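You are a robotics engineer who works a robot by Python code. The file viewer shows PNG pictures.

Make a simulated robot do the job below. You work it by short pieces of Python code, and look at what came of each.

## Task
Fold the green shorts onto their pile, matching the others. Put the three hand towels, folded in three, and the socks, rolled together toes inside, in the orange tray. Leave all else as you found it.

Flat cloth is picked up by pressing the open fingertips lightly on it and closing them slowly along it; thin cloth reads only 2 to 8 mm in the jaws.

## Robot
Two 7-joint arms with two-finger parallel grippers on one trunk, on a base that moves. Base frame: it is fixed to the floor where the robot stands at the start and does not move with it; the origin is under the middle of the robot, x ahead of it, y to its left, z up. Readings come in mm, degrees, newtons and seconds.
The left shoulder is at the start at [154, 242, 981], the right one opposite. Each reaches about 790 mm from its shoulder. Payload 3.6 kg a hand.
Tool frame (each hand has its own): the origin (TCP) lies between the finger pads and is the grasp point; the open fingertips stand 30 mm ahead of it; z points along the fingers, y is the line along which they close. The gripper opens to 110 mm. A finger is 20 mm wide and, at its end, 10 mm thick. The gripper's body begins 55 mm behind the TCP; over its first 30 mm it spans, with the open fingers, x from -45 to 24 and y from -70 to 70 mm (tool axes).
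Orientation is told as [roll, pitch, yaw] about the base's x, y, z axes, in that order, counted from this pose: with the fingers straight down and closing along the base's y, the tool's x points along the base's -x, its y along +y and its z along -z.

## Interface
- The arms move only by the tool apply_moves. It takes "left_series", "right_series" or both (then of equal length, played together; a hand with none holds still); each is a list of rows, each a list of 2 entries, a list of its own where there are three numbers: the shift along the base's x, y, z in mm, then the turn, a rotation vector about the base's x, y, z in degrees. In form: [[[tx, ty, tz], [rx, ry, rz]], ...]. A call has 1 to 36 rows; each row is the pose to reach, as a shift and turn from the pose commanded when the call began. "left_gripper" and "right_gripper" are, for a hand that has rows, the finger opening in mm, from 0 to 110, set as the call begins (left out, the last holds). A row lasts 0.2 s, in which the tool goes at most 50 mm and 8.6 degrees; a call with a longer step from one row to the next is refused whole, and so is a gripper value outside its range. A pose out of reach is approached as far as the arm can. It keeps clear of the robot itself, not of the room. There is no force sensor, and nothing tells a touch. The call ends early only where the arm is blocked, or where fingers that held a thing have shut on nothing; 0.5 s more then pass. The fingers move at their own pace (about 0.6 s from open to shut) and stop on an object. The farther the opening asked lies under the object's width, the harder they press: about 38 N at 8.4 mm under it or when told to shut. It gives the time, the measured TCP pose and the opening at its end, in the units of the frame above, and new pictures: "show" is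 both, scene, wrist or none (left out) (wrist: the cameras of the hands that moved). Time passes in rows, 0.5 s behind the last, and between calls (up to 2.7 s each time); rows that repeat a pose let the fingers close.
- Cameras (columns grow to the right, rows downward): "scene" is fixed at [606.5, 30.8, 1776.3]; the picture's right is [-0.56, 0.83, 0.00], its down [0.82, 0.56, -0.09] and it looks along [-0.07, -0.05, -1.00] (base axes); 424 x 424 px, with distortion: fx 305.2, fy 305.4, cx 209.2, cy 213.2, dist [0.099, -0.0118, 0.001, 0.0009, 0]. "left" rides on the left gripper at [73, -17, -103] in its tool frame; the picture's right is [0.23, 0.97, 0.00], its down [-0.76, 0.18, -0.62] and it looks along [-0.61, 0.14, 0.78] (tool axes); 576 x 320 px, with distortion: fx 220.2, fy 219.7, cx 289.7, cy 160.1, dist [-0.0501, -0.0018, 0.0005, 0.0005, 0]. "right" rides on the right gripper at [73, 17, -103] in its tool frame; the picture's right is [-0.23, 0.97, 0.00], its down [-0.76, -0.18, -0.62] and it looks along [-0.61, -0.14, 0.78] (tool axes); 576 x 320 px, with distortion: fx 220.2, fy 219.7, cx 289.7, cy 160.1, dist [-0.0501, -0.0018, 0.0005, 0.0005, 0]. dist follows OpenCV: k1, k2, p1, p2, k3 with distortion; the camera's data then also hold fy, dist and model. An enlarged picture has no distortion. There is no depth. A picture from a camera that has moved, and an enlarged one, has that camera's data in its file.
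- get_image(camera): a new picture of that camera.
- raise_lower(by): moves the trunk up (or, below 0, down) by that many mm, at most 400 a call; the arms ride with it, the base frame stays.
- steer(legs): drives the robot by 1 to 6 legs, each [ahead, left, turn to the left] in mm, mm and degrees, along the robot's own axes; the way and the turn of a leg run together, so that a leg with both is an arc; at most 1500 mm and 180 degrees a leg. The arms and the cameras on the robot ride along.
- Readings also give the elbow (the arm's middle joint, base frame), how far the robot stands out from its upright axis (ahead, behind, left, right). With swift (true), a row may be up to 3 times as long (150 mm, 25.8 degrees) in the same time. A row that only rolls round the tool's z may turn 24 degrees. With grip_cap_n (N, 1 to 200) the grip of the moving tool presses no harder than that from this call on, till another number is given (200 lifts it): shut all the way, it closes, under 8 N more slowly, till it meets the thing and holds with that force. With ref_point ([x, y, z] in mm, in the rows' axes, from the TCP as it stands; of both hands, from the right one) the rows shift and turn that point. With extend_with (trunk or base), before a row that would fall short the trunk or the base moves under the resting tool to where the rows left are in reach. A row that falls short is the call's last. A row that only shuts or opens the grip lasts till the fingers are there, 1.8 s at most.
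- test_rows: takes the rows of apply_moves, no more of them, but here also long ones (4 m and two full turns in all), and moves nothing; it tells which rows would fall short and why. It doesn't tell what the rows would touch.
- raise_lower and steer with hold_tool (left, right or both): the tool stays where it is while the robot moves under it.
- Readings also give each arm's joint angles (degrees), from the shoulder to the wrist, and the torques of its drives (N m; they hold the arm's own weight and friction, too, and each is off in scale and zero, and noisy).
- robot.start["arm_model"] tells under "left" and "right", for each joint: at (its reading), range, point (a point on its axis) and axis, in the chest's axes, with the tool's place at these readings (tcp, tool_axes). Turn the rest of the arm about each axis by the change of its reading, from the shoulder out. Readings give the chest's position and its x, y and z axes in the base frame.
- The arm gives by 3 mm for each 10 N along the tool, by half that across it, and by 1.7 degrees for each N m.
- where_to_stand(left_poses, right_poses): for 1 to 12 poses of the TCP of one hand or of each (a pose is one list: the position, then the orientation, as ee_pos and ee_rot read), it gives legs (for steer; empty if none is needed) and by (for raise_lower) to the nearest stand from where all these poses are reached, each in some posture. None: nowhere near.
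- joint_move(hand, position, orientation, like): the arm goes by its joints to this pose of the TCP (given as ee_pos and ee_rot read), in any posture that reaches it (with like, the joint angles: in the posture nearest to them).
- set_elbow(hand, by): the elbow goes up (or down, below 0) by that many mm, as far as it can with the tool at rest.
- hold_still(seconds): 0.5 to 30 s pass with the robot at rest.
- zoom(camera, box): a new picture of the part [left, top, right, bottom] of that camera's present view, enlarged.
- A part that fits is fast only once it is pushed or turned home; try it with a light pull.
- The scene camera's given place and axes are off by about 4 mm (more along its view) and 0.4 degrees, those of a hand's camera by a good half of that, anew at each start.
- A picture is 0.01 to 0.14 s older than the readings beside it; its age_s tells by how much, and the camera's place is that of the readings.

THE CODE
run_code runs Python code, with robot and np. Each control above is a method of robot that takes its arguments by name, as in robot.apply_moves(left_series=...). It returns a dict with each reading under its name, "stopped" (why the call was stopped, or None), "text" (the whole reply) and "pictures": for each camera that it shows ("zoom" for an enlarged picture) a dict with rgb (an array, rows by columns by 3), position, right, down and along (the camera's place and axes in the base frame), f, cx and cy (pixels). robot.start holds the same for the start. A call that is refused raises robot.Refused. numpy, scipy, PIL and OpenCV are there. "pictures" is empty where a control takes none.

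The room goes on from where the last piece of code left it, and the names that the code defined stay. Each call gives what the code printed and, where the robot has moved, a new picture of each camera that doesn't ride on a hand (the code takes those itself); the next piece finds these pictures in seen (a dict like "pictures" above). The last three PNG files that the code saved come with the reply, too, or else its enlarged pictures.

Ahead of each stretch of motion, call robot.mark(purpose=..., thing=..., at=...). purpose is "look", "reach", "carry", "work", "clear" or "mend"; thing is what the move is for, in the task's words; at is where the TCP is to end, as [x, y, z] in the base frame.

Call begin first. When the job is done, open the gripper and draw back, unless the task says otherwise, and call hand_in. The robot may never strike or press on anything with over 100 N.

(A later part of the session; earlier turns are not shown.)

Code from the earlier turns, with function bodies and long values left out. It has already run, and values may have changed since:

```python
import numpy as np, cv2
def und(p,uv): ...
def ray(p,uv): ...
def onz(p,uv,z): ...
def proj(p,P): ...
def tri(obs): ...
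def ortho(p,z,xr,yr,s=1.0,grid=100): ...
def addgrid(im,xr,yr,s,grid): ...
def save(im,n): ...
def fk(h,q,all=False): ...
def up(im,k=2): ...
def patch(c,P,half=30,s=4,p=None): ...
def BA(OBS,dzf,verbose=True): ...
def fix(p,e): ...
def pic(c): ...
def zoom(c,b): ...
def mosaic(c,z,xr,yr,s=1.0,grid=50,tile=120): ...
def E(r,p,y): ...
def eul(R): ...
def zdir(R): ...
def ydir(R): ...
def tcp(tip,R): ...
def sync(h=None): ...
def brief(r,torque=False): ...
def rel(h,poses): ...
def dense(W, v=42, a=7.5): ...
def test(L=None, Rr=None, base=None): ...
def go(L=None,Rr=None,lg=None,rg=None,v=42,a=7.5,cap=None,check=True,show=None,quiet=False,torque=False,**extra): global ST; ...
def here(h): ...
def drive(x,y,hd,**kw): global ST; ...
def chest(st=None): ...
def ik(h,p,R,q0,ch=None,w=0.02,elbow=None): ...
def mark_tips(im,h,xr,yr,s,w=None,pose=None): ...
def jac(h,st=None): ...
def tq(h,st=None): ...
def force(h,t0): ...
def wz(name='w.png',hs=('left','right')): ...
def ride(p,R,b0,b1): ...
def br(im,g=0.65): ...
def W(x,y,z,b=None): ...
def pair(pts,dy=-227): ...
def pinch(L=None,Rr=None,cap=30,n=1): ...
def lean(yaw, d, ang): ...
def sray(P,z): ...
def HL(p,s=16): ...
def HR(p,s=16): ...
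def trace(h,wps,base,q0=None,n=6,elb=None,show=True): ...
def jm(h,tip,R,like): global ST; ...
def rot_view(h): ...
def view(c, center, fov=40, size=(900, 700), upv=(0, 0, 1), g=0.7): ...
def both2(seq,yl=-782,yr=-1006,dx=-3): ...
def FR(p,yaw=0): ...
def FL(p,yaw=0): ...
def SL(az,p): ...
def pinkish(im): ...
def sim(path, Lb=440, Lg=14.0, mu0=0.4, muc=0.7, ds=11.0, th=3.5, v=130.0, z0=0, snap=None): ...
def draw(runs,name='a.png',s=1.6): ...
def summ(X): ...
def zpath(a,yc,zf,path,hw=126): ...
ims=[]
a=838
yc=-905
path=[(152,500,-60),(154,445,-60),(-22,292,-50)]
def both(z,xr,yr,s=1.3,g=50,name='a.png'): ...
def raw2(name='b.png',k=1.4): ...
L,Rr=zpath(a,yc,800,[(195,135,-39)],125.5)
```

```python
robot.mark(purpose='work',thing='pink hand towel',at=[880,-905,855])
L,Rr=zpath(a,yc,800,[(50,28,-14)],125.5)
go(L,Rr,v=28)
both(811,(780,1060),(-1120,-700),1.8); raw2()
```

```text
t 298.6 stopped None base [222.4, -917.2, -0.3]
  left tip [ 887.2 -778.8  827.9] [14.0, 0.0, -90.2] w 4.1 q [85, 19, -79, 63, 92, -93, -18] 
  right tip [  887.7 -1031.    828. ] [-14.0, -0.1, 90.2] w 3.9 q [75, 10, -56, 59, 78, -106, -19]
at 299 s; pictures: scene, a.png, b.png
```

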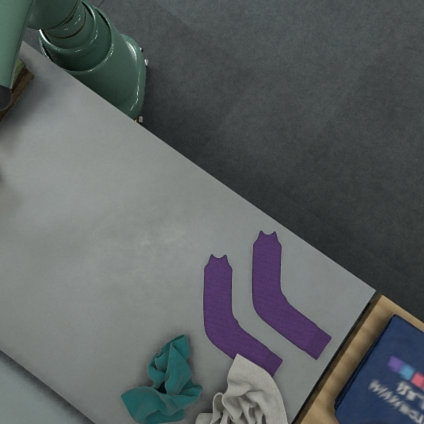

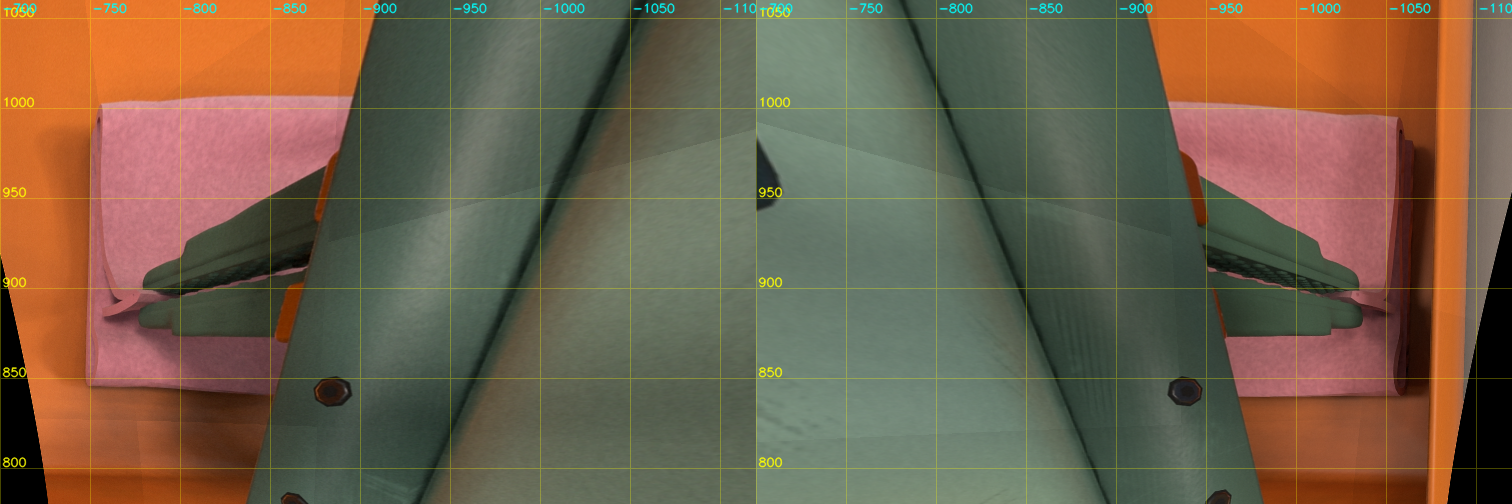

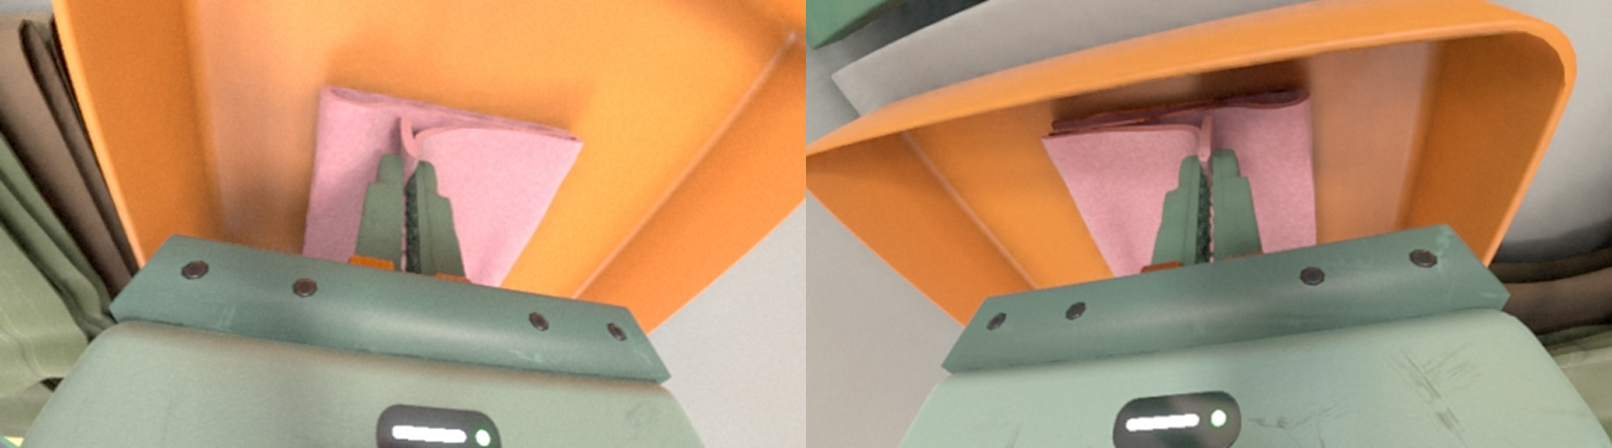

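```python
robot.mark(purpose='clear',thing='pink hand towel',at=[840,-905,1010])
L,Rr=zpath(a,yc,800,[(50,29,-14),(50,32,-14),(47,50,-14),(20,170,-14)],125.5)
go(L,Rr,lg=60,rg=60,v=42,cap=30)
both(813,(780,1060),(-1120,-700),1.8); raw2()
```

```text
t 300.3 stopped None base [222.4, -917.2, -0.3]
  left tip [ 857.6 -779.   969.6] [14.1, -0.1, -90.0] w 59.6 q [100, 25, -79, 77, 111, -111, -3] 
  right tip [  858.1 -1031.5   970.6] [-14.0, -0.1, 89.8] w 59.6 q [86, 14, -55, 73, 103, -133, 4]
at 300 s; pictures: scene, a.png, b.png
```

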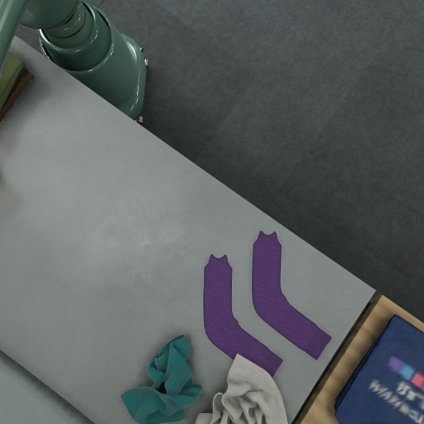

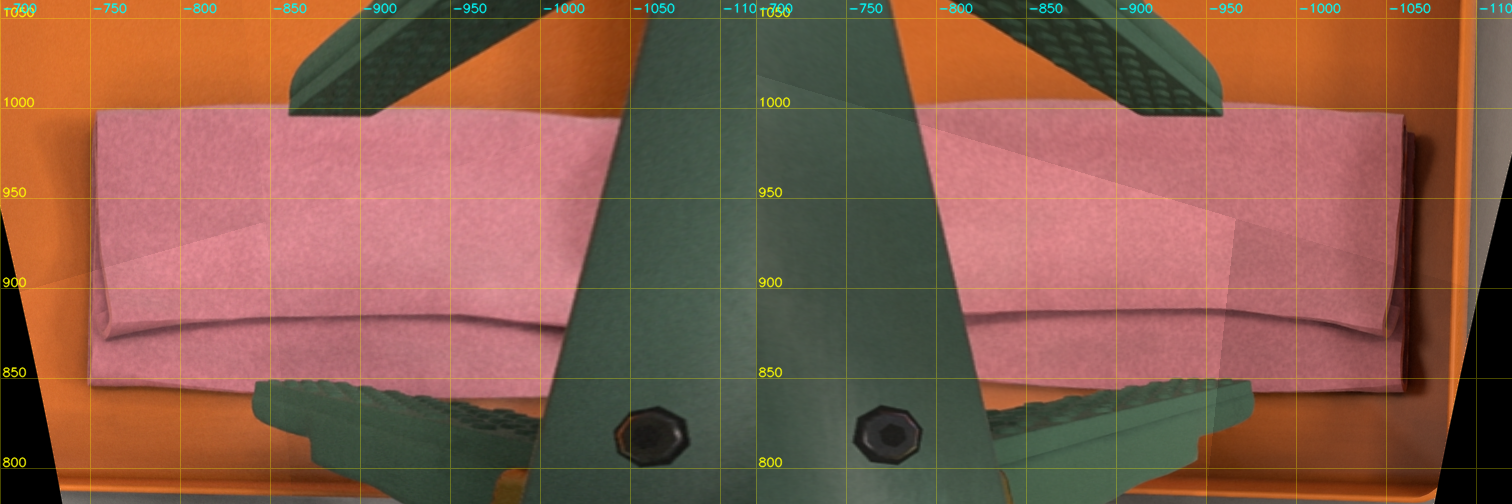

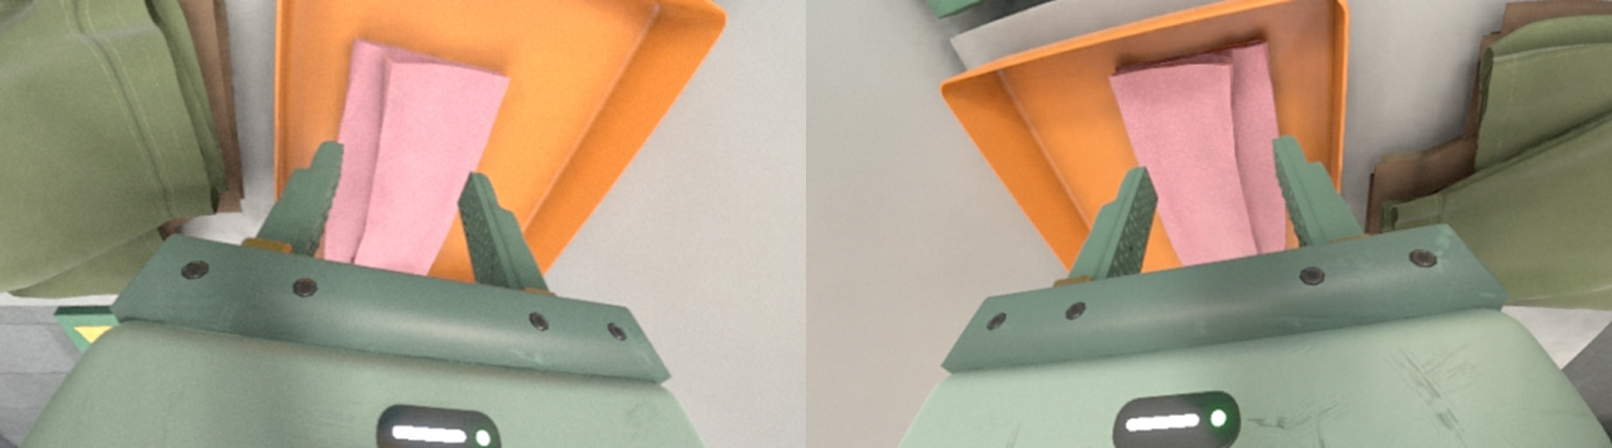

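```python
v1=view('left',(890,-765,812),32,(800,600),upv=(1,0,0),g=0.8); v2=view('right',(890,-1050,812),32,(800,600),upv=(1,0,0),g=0.8)
save(np.hstack([v1['rgb'],v2['rgb']]),'a.png')
```

```text
at 300 s; pictures: a.png
```

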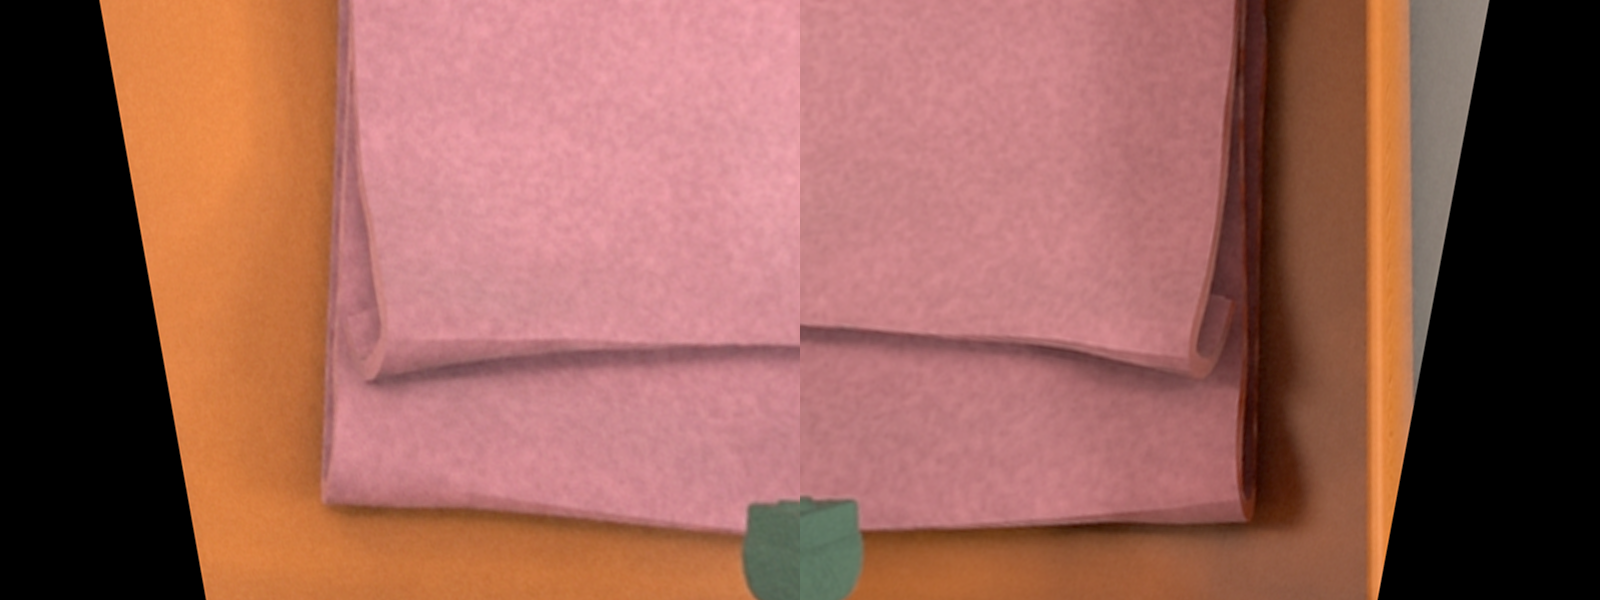

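```python
import time
t0=time.time(); runs=[]
# flap side: strip of 70 hanging from the tips (x measured from the near crease)
for Lg in(10,14):
  for nm,p in(('over',[(8,72,-10),(8,66,-10),(50,30,-10),(87,6,-10)]),('push',[(60,72,-10),(60,66,-10),(135,6,-10),(87,5,-10)])):
    s=sim(p,Lb=70,Lg=Lg,mu0=0.8,ds=8.,v=90); runs.append(s); print(Lg,nm,'edge',s[-1][-1].round())
draw(runs,'a.png',1.2); runs=[]
for Lg in(10,14):
  for fin in([(5,80,-10),(50,42,-10),(87,15,-10)],[(5,80,-10),(8,73,-10),(70,55,-10),(100,35,-10),(87,15,-10)]):
    p=[(158,396,-60),(-22,243,-50),(195,86,-25),(87,18,-12)]+fin
    s=sim(p,Lb=391,Lg=Lg); runs.append(s[2:]); print(Lg,summ(s[2]),summ(s[-1]))
draw(runs,'b.png',1.2); print(time.time()-t0)
```

```text
10 over edge [18.  2.]
10 push edge [18.  2.]
14 over edge [18.  2.]
14 push edge [18.  2.]
10 {'E': 159, 'C1': 3, 'C2': 154, 'tip': 87, 'top': 15} {'E': 159, 'C1': -4, 'C2': 92, 'tip': 87, 'top': 18}
10 {'E': 159, 'C1': 3, 'C2': 154, 'tip': 87, 'top': 15} {'E': 158, 'C1': -5, 'C2': 94, 'tip': 87, 'top': 18}
14 {'E': 169, 'C1': 7, 'C2': 156, 'tip': 87, 'top': 15} {'E': 169, 'C1': 7, 'C2': 99, 'tip': 87, 'top': 20}
14 {'E': 169, 'C1': 7, 'C2': 156, 'tip': 87, 'top': 15} {'E': 169, 'C1': 6, 'C2': 98, 'tip': 87, 'top': 21}
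7.07559609413147
at 300 s; pictures: a.png, b.png
```

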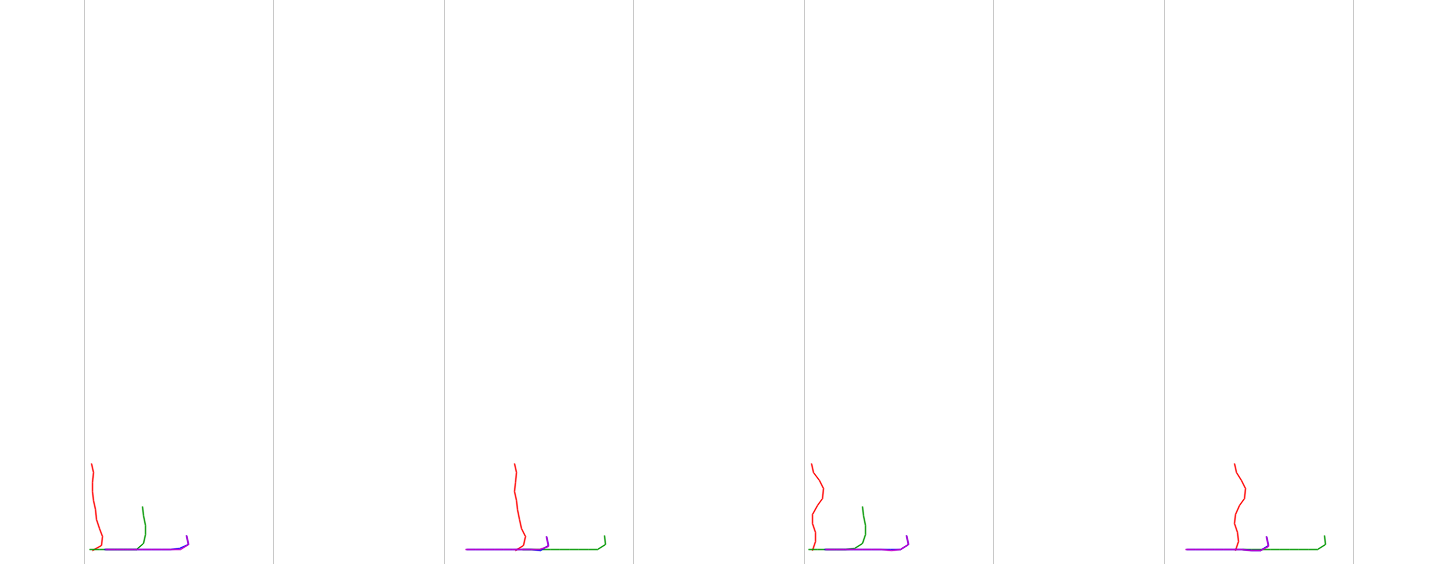

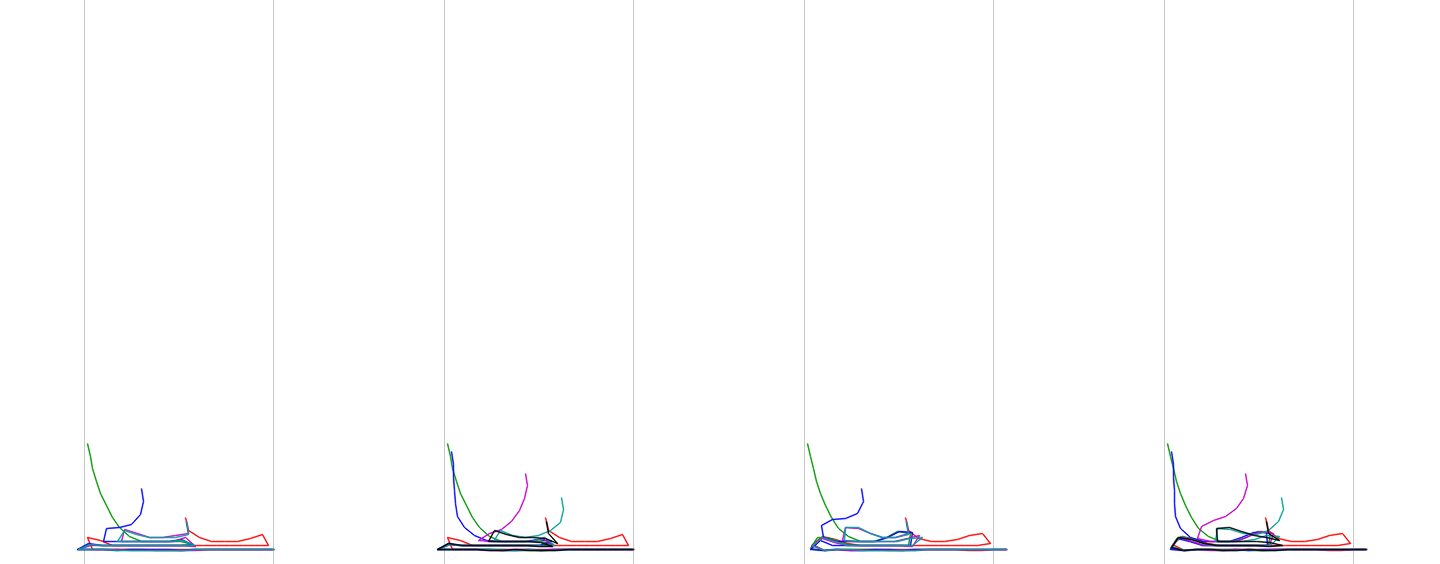

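```python
robot.mark(purpose='mend',thing='pink hand towel, tucked edge',at=[927,-905,836])
r=robot.raise_lower(by=-150,hold_tool='both'); ST=r; sync(); brief(r); print(r['chest position'])
yl,yr_=-778,-1034
print(test([((927,yl,806),FL(0)),((975,yl,838),FL(-8)),((982,yl,812),FL(-8)),((929,yl,811),FL(0))],[((927,yr_,806),FR(0)),((975,yr_,838),FR(-8)),((982,yr_,812),FR(-8)),((929,yr_,811),FR(0))]))
```

```text
t 303.7 stopped the arm was blocked (the scanner: something stands in the trunk's way); the commanded pose is now the measured one base [222.4, -917.2, -0.3]
  left tip [ 857.3 -779.1  971.1] [14.0, -0.1, -90.0] w 59.6 q [117, 27, -80, 83, 127, -122, 7] 
  right tip [  858.1 -1030.7   971.7] [-14.0, -0.3, 89.8] w 59.6 q [105, 18, -60, 79, 126, -143, 20] 
[325.4, -916.2, 1051.2]
left hand would fall short: row 2, 3 (row 2: the arm is stretched; short by 10.0 mm and 1.0 degrees; another posture of the arm reaches the last pose; with extend_with the robot looks for a place from which the rows are in reach)
right hand would fall short: row 2, 3 (row 2: the arm is stretched; short by 34.0 mm and 5.0 degrees; another posture of the arm reaches the last pose; with extend_with the robot looks for a place from which the rows are in reach)
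at 304 s; pictures: scene
```

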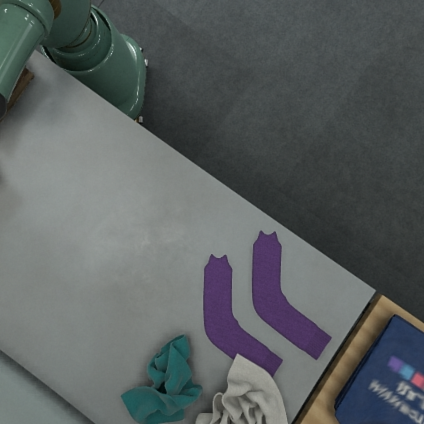

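```python
print(r['text'][:900])
for p in(-14,-18,-22):
    print(p,test([((927,yl,806),FL(0)),((975,yl,838),FL(p)),((982,yl,812),FL(p)),((929,yl,811),FL(0))],[((927,yr_,806),FR(0)),((975,yr_,838),FR(p)),((982,yr_,812),FR(p)),((929,yr_,811),FR(0))]))
```

```text
time: 303.7
left_ee_pos: [850.0, -779.0, 1000.2]
left_ee_rot: [14.0, -0.1, -90.0]
left_width: 59.6
left_joint angles: [117.2, 27.1, -79.5, 82.7, 127.1, -121.6, 7.2]
left_joint torques: [15.41, -0.95, 6.33, -0.71, -0.24, -0.05, -0.17]
left_elbow: [632.1, -560.0, 1102.1]
right_ee_pos: [850.8, -1030.8, 1000.8]
right_ee_rot: [-14.0, -0.3, 89.8]
right_width: 59.6
right_joint angles: [105.3, 18.0, -59.9, 79.3, 126.0, -143.4, 19.8]
right_joint torques: [24.06, 0.26, 5.0, 0.04, -0.32, -0.11, -0.07]
right_elbow: [646.0, -1233.1, 1051.2]
trunk travel left (down, up): [-165.0, 598.0]
robot x, y, heading: [222.4, -917.2, -0.3]
stands out: [680.0, 320.0, 430.0, 390.0]
chest position: [325.4, -916.2, 1051.2]
chest axes: [[0.9556, -0.008, -0.2945], [0.0084, 1.0, 0.0], [0.2945, -0.0024, 0.9557]]
stopped: the arm was blocked (the scanner: something stands in the trunk's way); the commanded pose is now th
-14 every row is in reach
-18 every row is in reach
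-22 every row is in reach
at 304 s; pictures: scene
```

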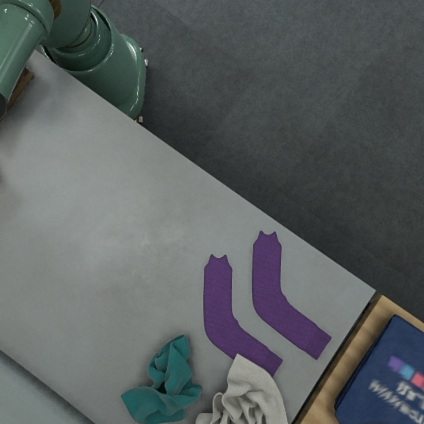

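```python
go([((925,yl,850),FL(0)),((928,yl,805.5),FL(0),22)],[((925,yr_,850),FR(0)),((928,yr_,805),FR(0),22)],lg=38,rg=38)
pinch(((928,yl,805.5),FL(0)),((928,yr_,805),FR(0)))
def ends(x=900,z=812,fov=60,name='a.png',yl=-765,yr=-1050):
    v1=view('left',(x,yl,z),fov,(800,600),upv=(1,0,0),g=0.8); v2=view('right',(x,yr,z),fov,(800,600),upv=(1,0,0),g=0.8)
    save(np.hstack([v1['rgb'],v2['rgb']]),name)
ends(920,fov=75)
```

```text
t 305.6 stopped None base [222.4, -917.2, -0.3]
  left tip [ 927.8 -778.   808.9] [0.3, 0.1, -90.0] w 38.2 q [102, 6, -77, 34, 113, -113, -26] 
  right tip [  927.3 -1034.3   808.5] [0.0, 0.0, 90.6] w 38.2 q [99, -3, -56, 23, 95, -117, -30] 
t 308.1 stopped None base [222.4, -917.1, -0.3]
  left tip [ 927.5 -778.1  808.5] [0.4, 0.2, -90.1] w 14.6 q [102, 6, -77, 34, 113, -113, -26] 
  right tip [  927.9 -1034.1   808.4] [-0.2, 0.2, 90.2] w 18.2 q [99, -3, -56, 23, 94, -117, -29] 
t 310.0 stopped None base [222.5, -917.2, -0.3]
  left tip [ 927.3 -778.3  808.5] [0.3, -0.1, -90.2] w 8.5 q [102, 6, -77, 34, 113, -113, -26] 
  right tip [  928.1 -1033.7   809.9] [-0.1, 0.2, 90.4] w 9.7 q [99, -3, -56, 23, 94, -117, -29]
at 310 s; pictures: scene, a.png
```

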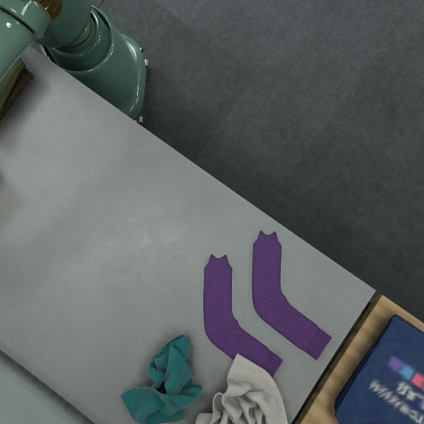

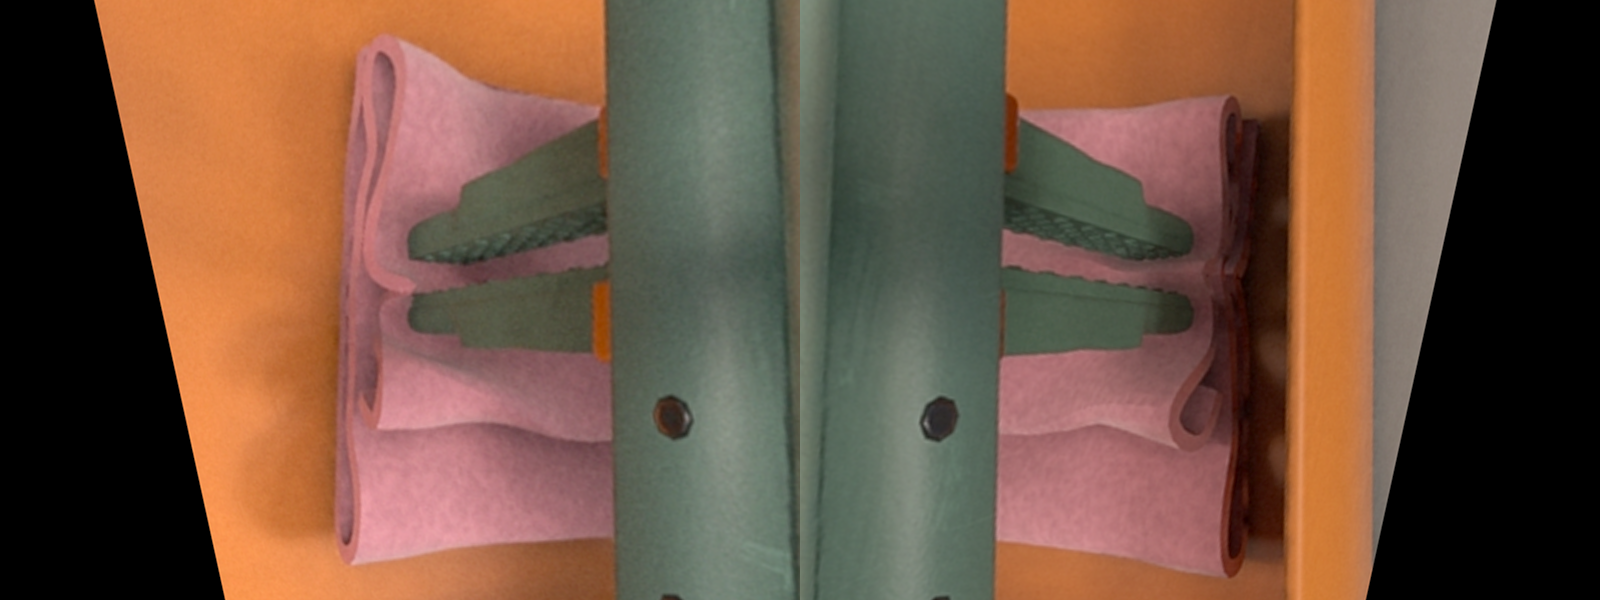

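```python
go([((928,yl,807.5),FL(0))]*2+[((928,yl,811),FL(0))],[((928,yr_,807.5),FR(0))]*2+[((928,yr_,810.5),FR(0))],lg=40,rg=40,check=False)
ends(920,fov=75)
```

```text
t 311.1 stopped None base [222.4, -917.2, -0.3]
  left tip [ 928.8 -777.9  810.5] [0.1, 0.4, -90.2] w 39.2 q [102, 6, -77, 34, 113, -113, -26] 
  right tip [  928.8 -1033.7   810.4] [-0.3, 0.2, 90.4] w 39.3 q [99, -3, -56, 24, 95, -118, -28]
at 311 s; pictures: scene, a.png
```

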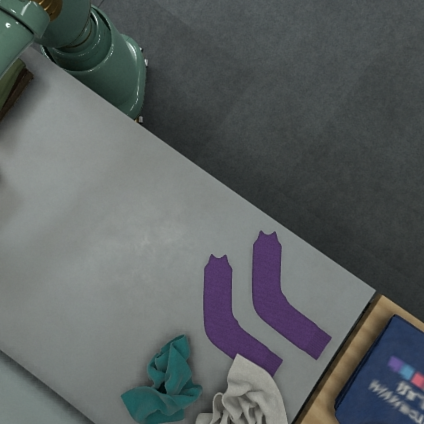

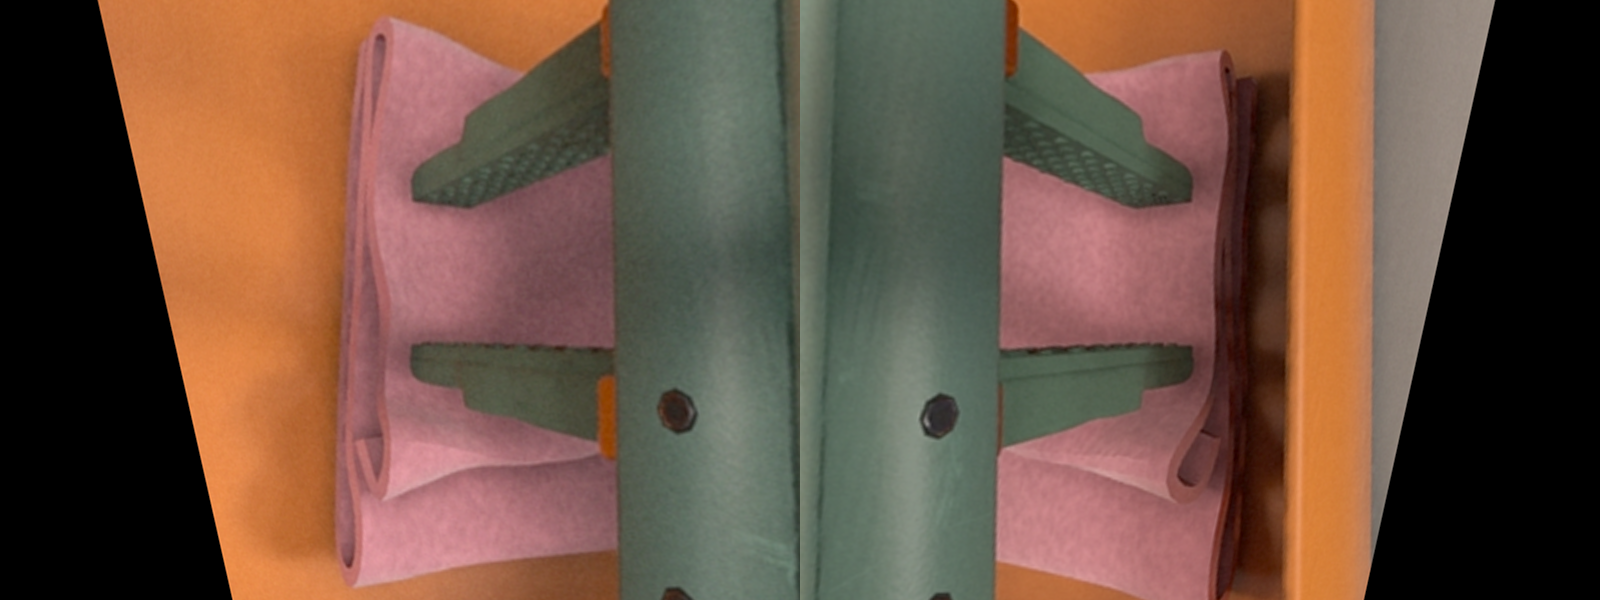

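```python
pinch(((928,yl,810.6),FL(0)),((928,yr_,810.3),FR(0)))
ends(920,fov=75)
```

```text
t 314.0 stopped None base [222.5, -917.2, -0.3]
  left tip [ 928.2 -778.2  810.6] [0.2, 0.0, -90.1] w 5.9 q [102, 6, -76, 34, 113, -113, -25] 
  right tip [  928.3 -1034.1   810.5] [0.1, 0.2, 90.1] w 14.6 q [100, -4, -56, 22, 94, -117, -29] 
t 314.7 stopped None base [222.4, -917.2, -0.3]
  left tip [ 928.5 -778.2  810.3] [0.2, 0.0, -90.1] w 4.3 q [102, 6, -76, 34, 113, -113, -26] 
  right tip [  928.  -1034.1   810.1] [0.1, 0.1, 90.2] w 10.6 q [99, -4, -56, 22, 94, -117, -29]
at 315 s; pictures: scene, a.png
```

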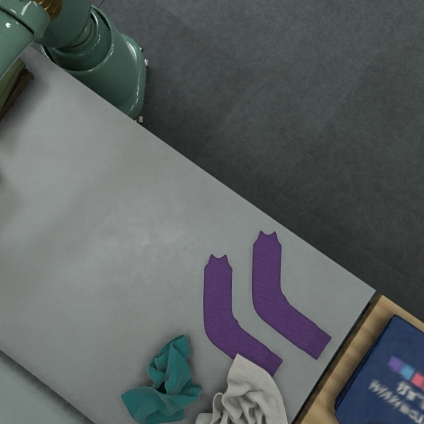

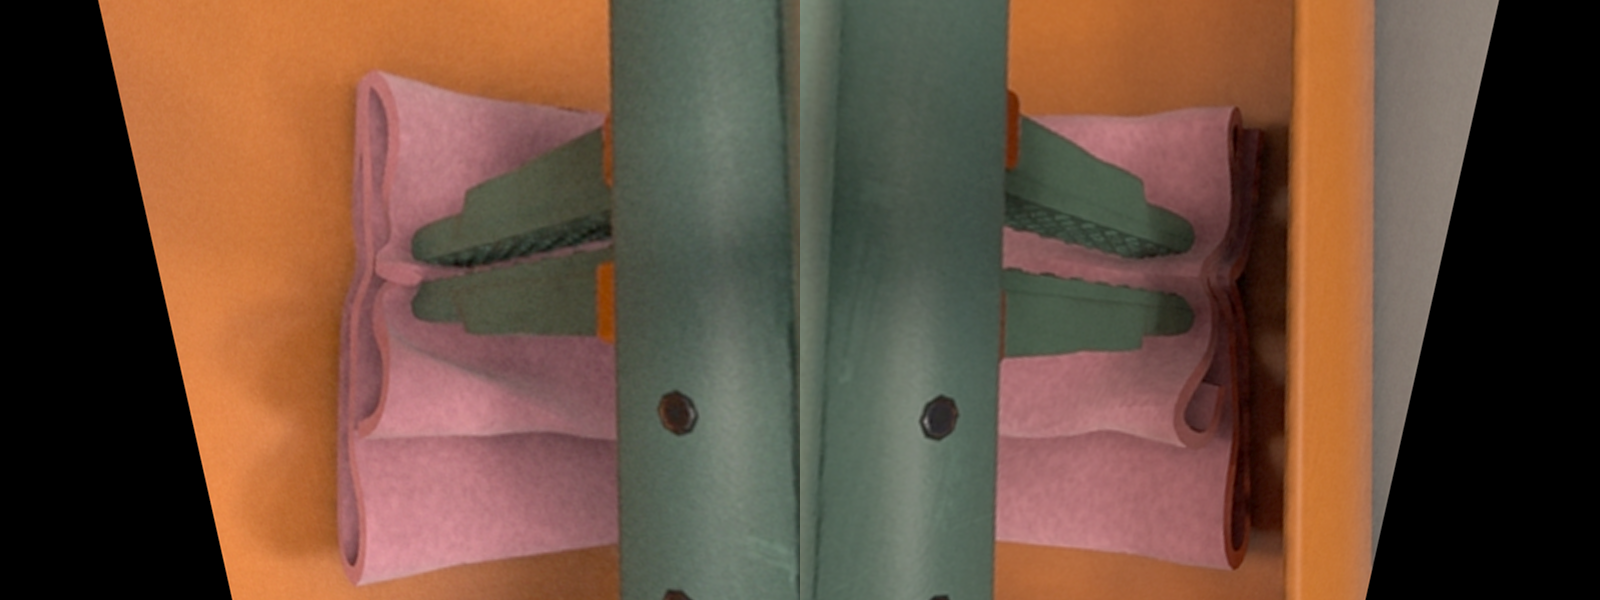

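```python
go(None,[((928,yr_,810.5),FR(0))]*2+[((928,yr_,814.2),FR(0))],rg=38,check=False)
pinch(None,((928,yr_,814.2),FR(0)))
ends(920,fov=75)
```

```text
t 316.0 stopped None base [222.5, -917.2, -0.3]
  left tip [ 928.7 -778.3  810.1] [0.2, 0.0, -90.1] w 4.3 q [102, 6, -76, 34, 113, -113, -26] 
  right tip [  928.  -1034.1   812.9] [0.2, 0.2, 90.1] w 37.5 q [100, -3, -56, 23, 95, -118, -29] 
t 318.6 stopped None base [222.4, -917.2, -0.3]
  left tip [ 928.7 -778.2  810.1] [0.2, 0.0, -90.1] w 4.3 q [102, 6, -76, 34, 113, -113, -26] 
  right tip [  928.  -1034.1   813.1] [0.3, 0.2, 90.1] w 13.3 q [100, -4, -56, 21, 94, -118, -30] 
t 319.4 stopped None base [222.5, -917.2, -0.3]
  left tip [ 928.6 -778.1  810.2] [0.2, 0.0, -90.1] w 4.3 q [102, 6, -76, 34, 113, -113, -26] 
  right tip [  928.  -1033.3   813.3] [0.4, 0.2, 90.3] w 9.5 q [100, -4, -56, 21, 94, -118, -30]
at 319 s; pictures: scene, a.png
```

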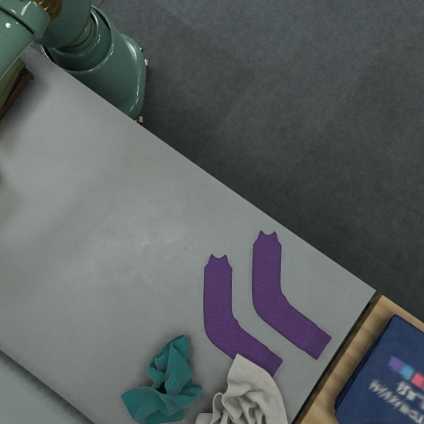

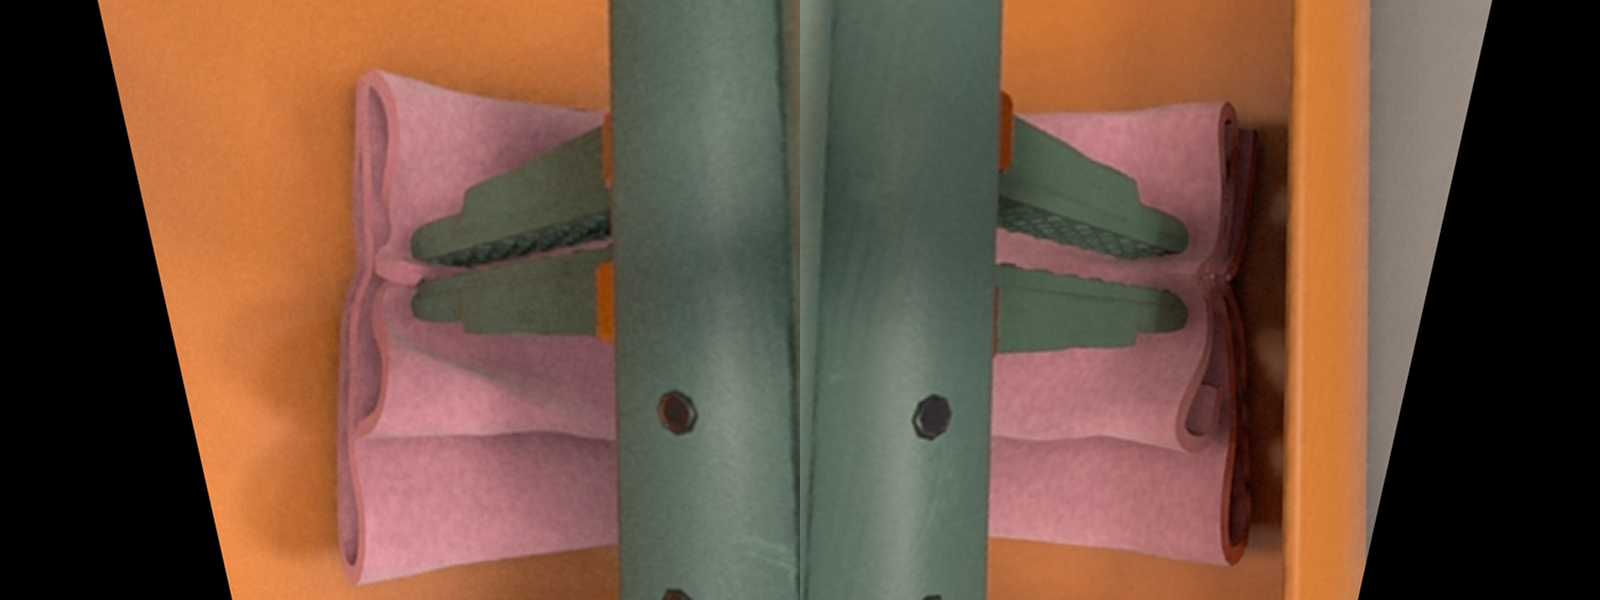

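```python
go(None,[((928,yr_,814.2),FR(0))]*2+[((925,yr_,818.2),FR(0))],rg=38,check=False)
v2=view('right',(922,-1048,812),50,(1000,900),upv=(0,0,1),g=0.7); save(v2['rgb'],'a.png')
```

```text
t 320.7 stopped None base [222.5, -917.2, -0.3]
  left tip [ 928.7 -778.2  810.1] [0.2, 0.0, -90.1] w 4.3 q [102, 6, -76, 34, 113, -113, -26] 
  right tip [  925.2 -1033.9   815.8] [-0.1, -0.1, 90.2] w 37.5 q [98, -1, -55, 29, 96, -121, -24]
at 321 s; pictures: scene, a.png
```

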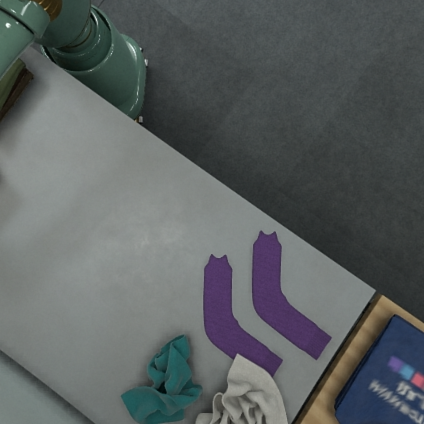

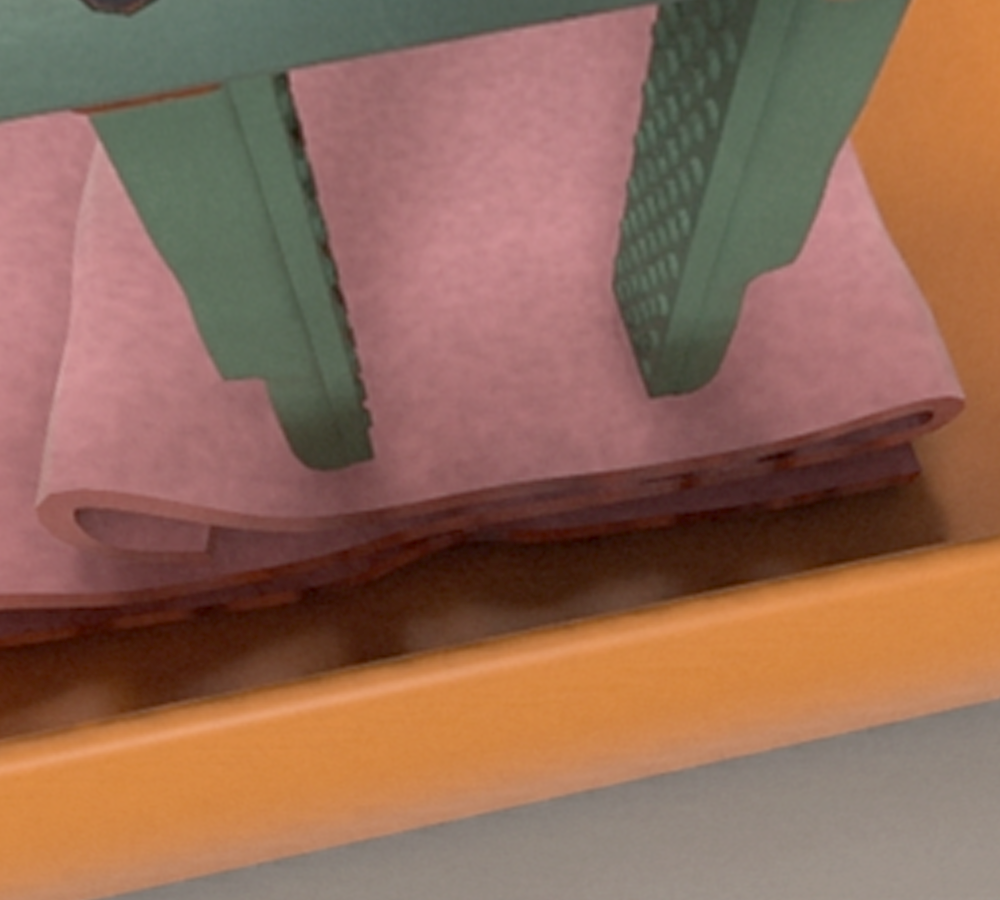

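```python
go(None,[((923,yr_,832),FR(0)),((909,yr_,832),FR(0)),((908,yr_,817.5),FR(0),12)],check=False)
v2=view('right',(908,-1048,812),50,(800,720),upv=(0,0,1),g=0.7)
pinch(None,((908,yr_,817.5),FR(0)))
v3=view('right',(908,-1048,812),50,(800,720),upv=(0,0,1),g=0.7); save(np.hstack([v2['rgb'],v3['rgb']]),'a.png')
```

```text
t 321.9 stopped None base [222.5, -917.2, -0.3]
  left tip [ 928.7 -778.2  810.2] [0.2, 0.0, -90.1] w 4.3 q [102, 6, -76, 34, 113, -113, -26] 
  right tip [  908.4 -1033.9   815.8] [0.2, 0.1, 90.1] w 37.5 q [94, 4, -54, 42, 101, -128, -14] 
t 324.4 stopped None base [222.5, -917.2, -0.3]
  left tip [ 928.7 -778.2  810.1] [0.2, 0.0, -90.1] w 4.3 q [102, 6, -76, 34, 113, -113, -26] 
  right tip [  907.9 -1034.2   815.3] [0.2, 0.1, 90.2] w 0.0 q [94, 4, -54, 43, 101, -128, -14] 
t 324.7 stopped None base [222.5, -917.2, -0.3]
  left tip [ 928.7 -778.2  810.1] [0.2, 0.0, -90.1] w 4.3 q [102, 6, -76, 34, 113, -113, -26] 
  right tip [  907.9 -1033.9   815.2] [0.2, 0.1, 90.2] w 0.0 q [94, 4, -54, 43, 101, -128, -14]
at 325 s; pictures: scene, a.png
```

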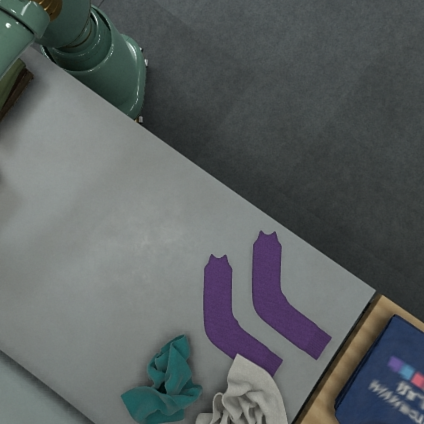

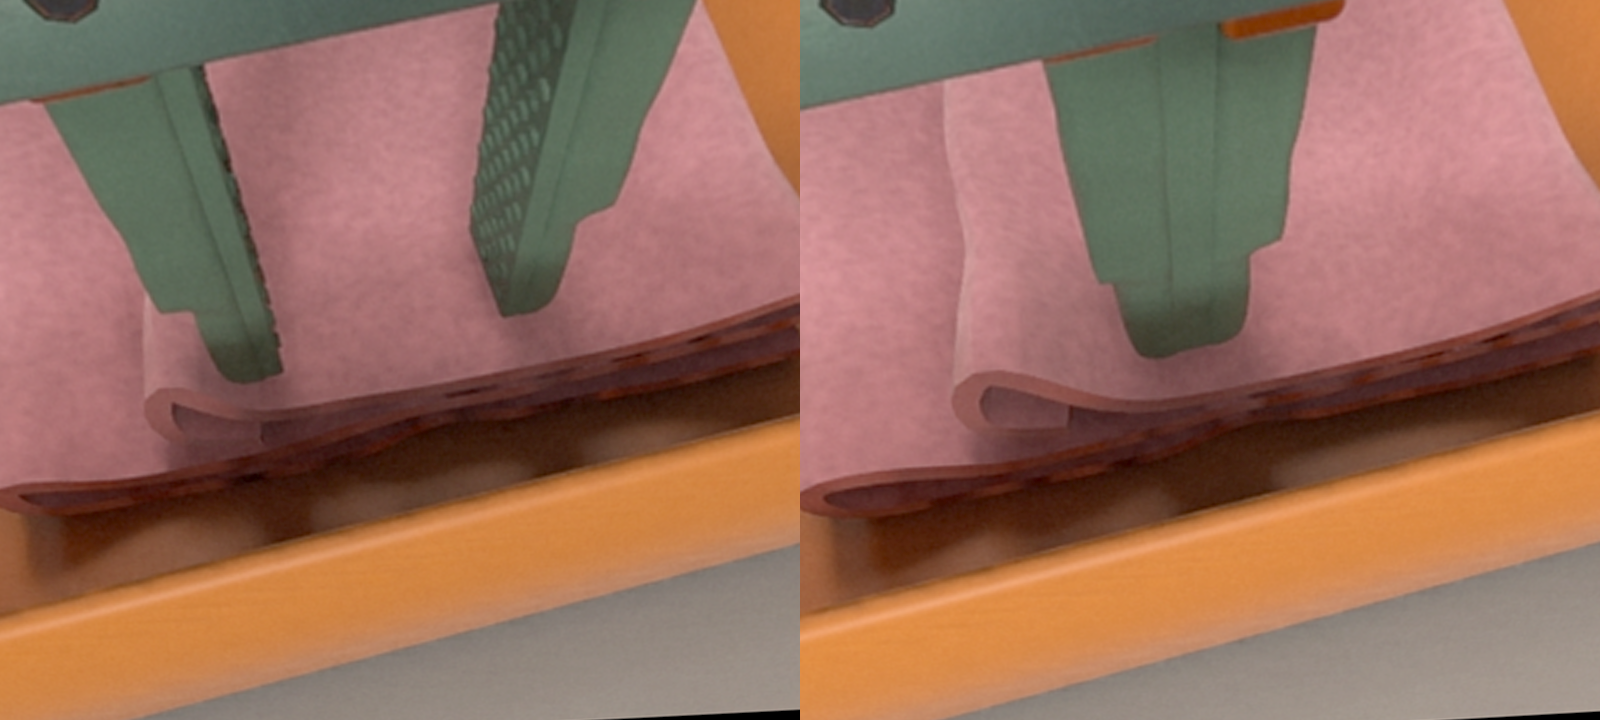

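```python
go(None,[((908,yr_,819),FR(0))]*2+[((908,yr_,813.8),FR(0))],rg=38,check=False)
pinch(None,((908,yr_,813.8),FR(0)))
v3=view('right',(908,-1048,812),50,(800,720),upv=(0,0,1),g=0.7); v2=view('left',(915,-765,812),50,(800,720),upv=(0,0,1),g=0.7); save(np.hstack([v2['rgb'],v3['rgb']]),'a.png')
```

```text
t 325.6 stopped None base [222.5, -917.2, -0.3]
  left tip [ 928.7 -778.2  810.2] [0.2, 0.0, -90.1] w 4.3 q [102, 6, -76, 34, 113, -113, -26] 
  right tip [  908.3 -1034.    812.6] [0.3, 0.1, 90.1] w 37.9 q [94, 4, -54, 42, 100, -128, -14] 
t 328.5 stopped None base [222.5, -917.2, -0.3]
  left tip [ 928.7 -778.2  810.1] [0.2, 0.0, -90.1] w 4.3 q [102, 6, -76, 34, 113, -113, -26] 
  right tip [  908.2 -1034.1   812. ] [-0.2, 0.2, 90.1] w 4.1 q [93, 4, -54, 44, 100, -128, -14] 
t 328.7 stopped None base [222.5, -917.2, -0.3]
  left tip [ 928.7 -778.2  810.1] [0.2, 0.0, -90.1] w 4.3 q [102, 6, -76, 34, 113, -113, -26] 
  right tip [  908.2 -1034.1   812. ] [-0.2, 0.1, 90.1] w 4.1 q [93, 4, -54, 44, 100, -128, -14]
at 329 s; pictures: scene, a.png
```

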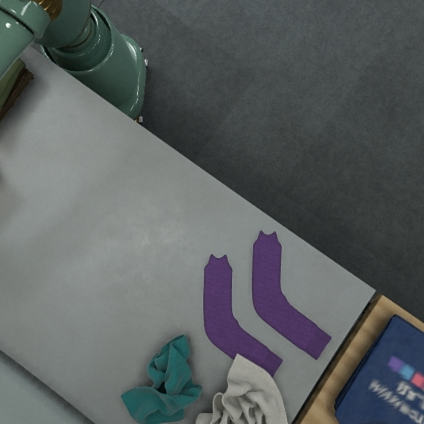

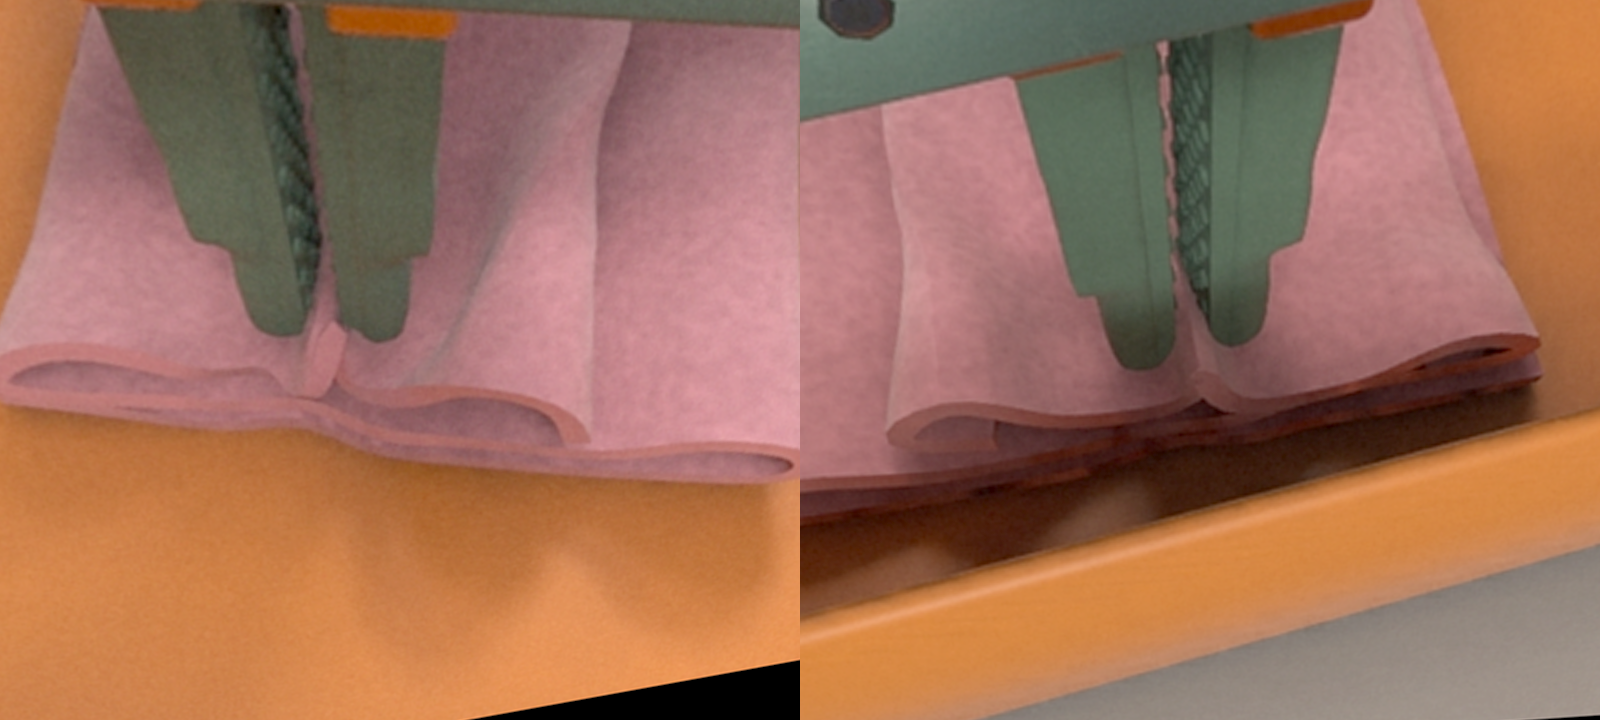

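```python
go([((950,yl,832),FL(-7)),((972,yl,826),FL(-14)),((976,yl,817),FL(-14))],[((930,yr_,836),FR(-7)),((955,yr_,830),FR(-14)),((959,yr_,821),FR(-14))],v=16)
ends(930,fov=75)
```

```text
t 330.2 stopped None base [222.5, -917.2, -0.3]
  left tip [ 976.1 -777.8  816.1] [13.7, 0.1, -90.2] w 4.3 q [101, 8, -77, 38, 100, -97, -31] 
  right tip [  959.  -1034.2   818.9] [-13.8, 0.3, 90.2] w 4.1 q [93, 4, -55, 44, 84, -110, -24]
at 330 s; pictures: scene, a.png
```

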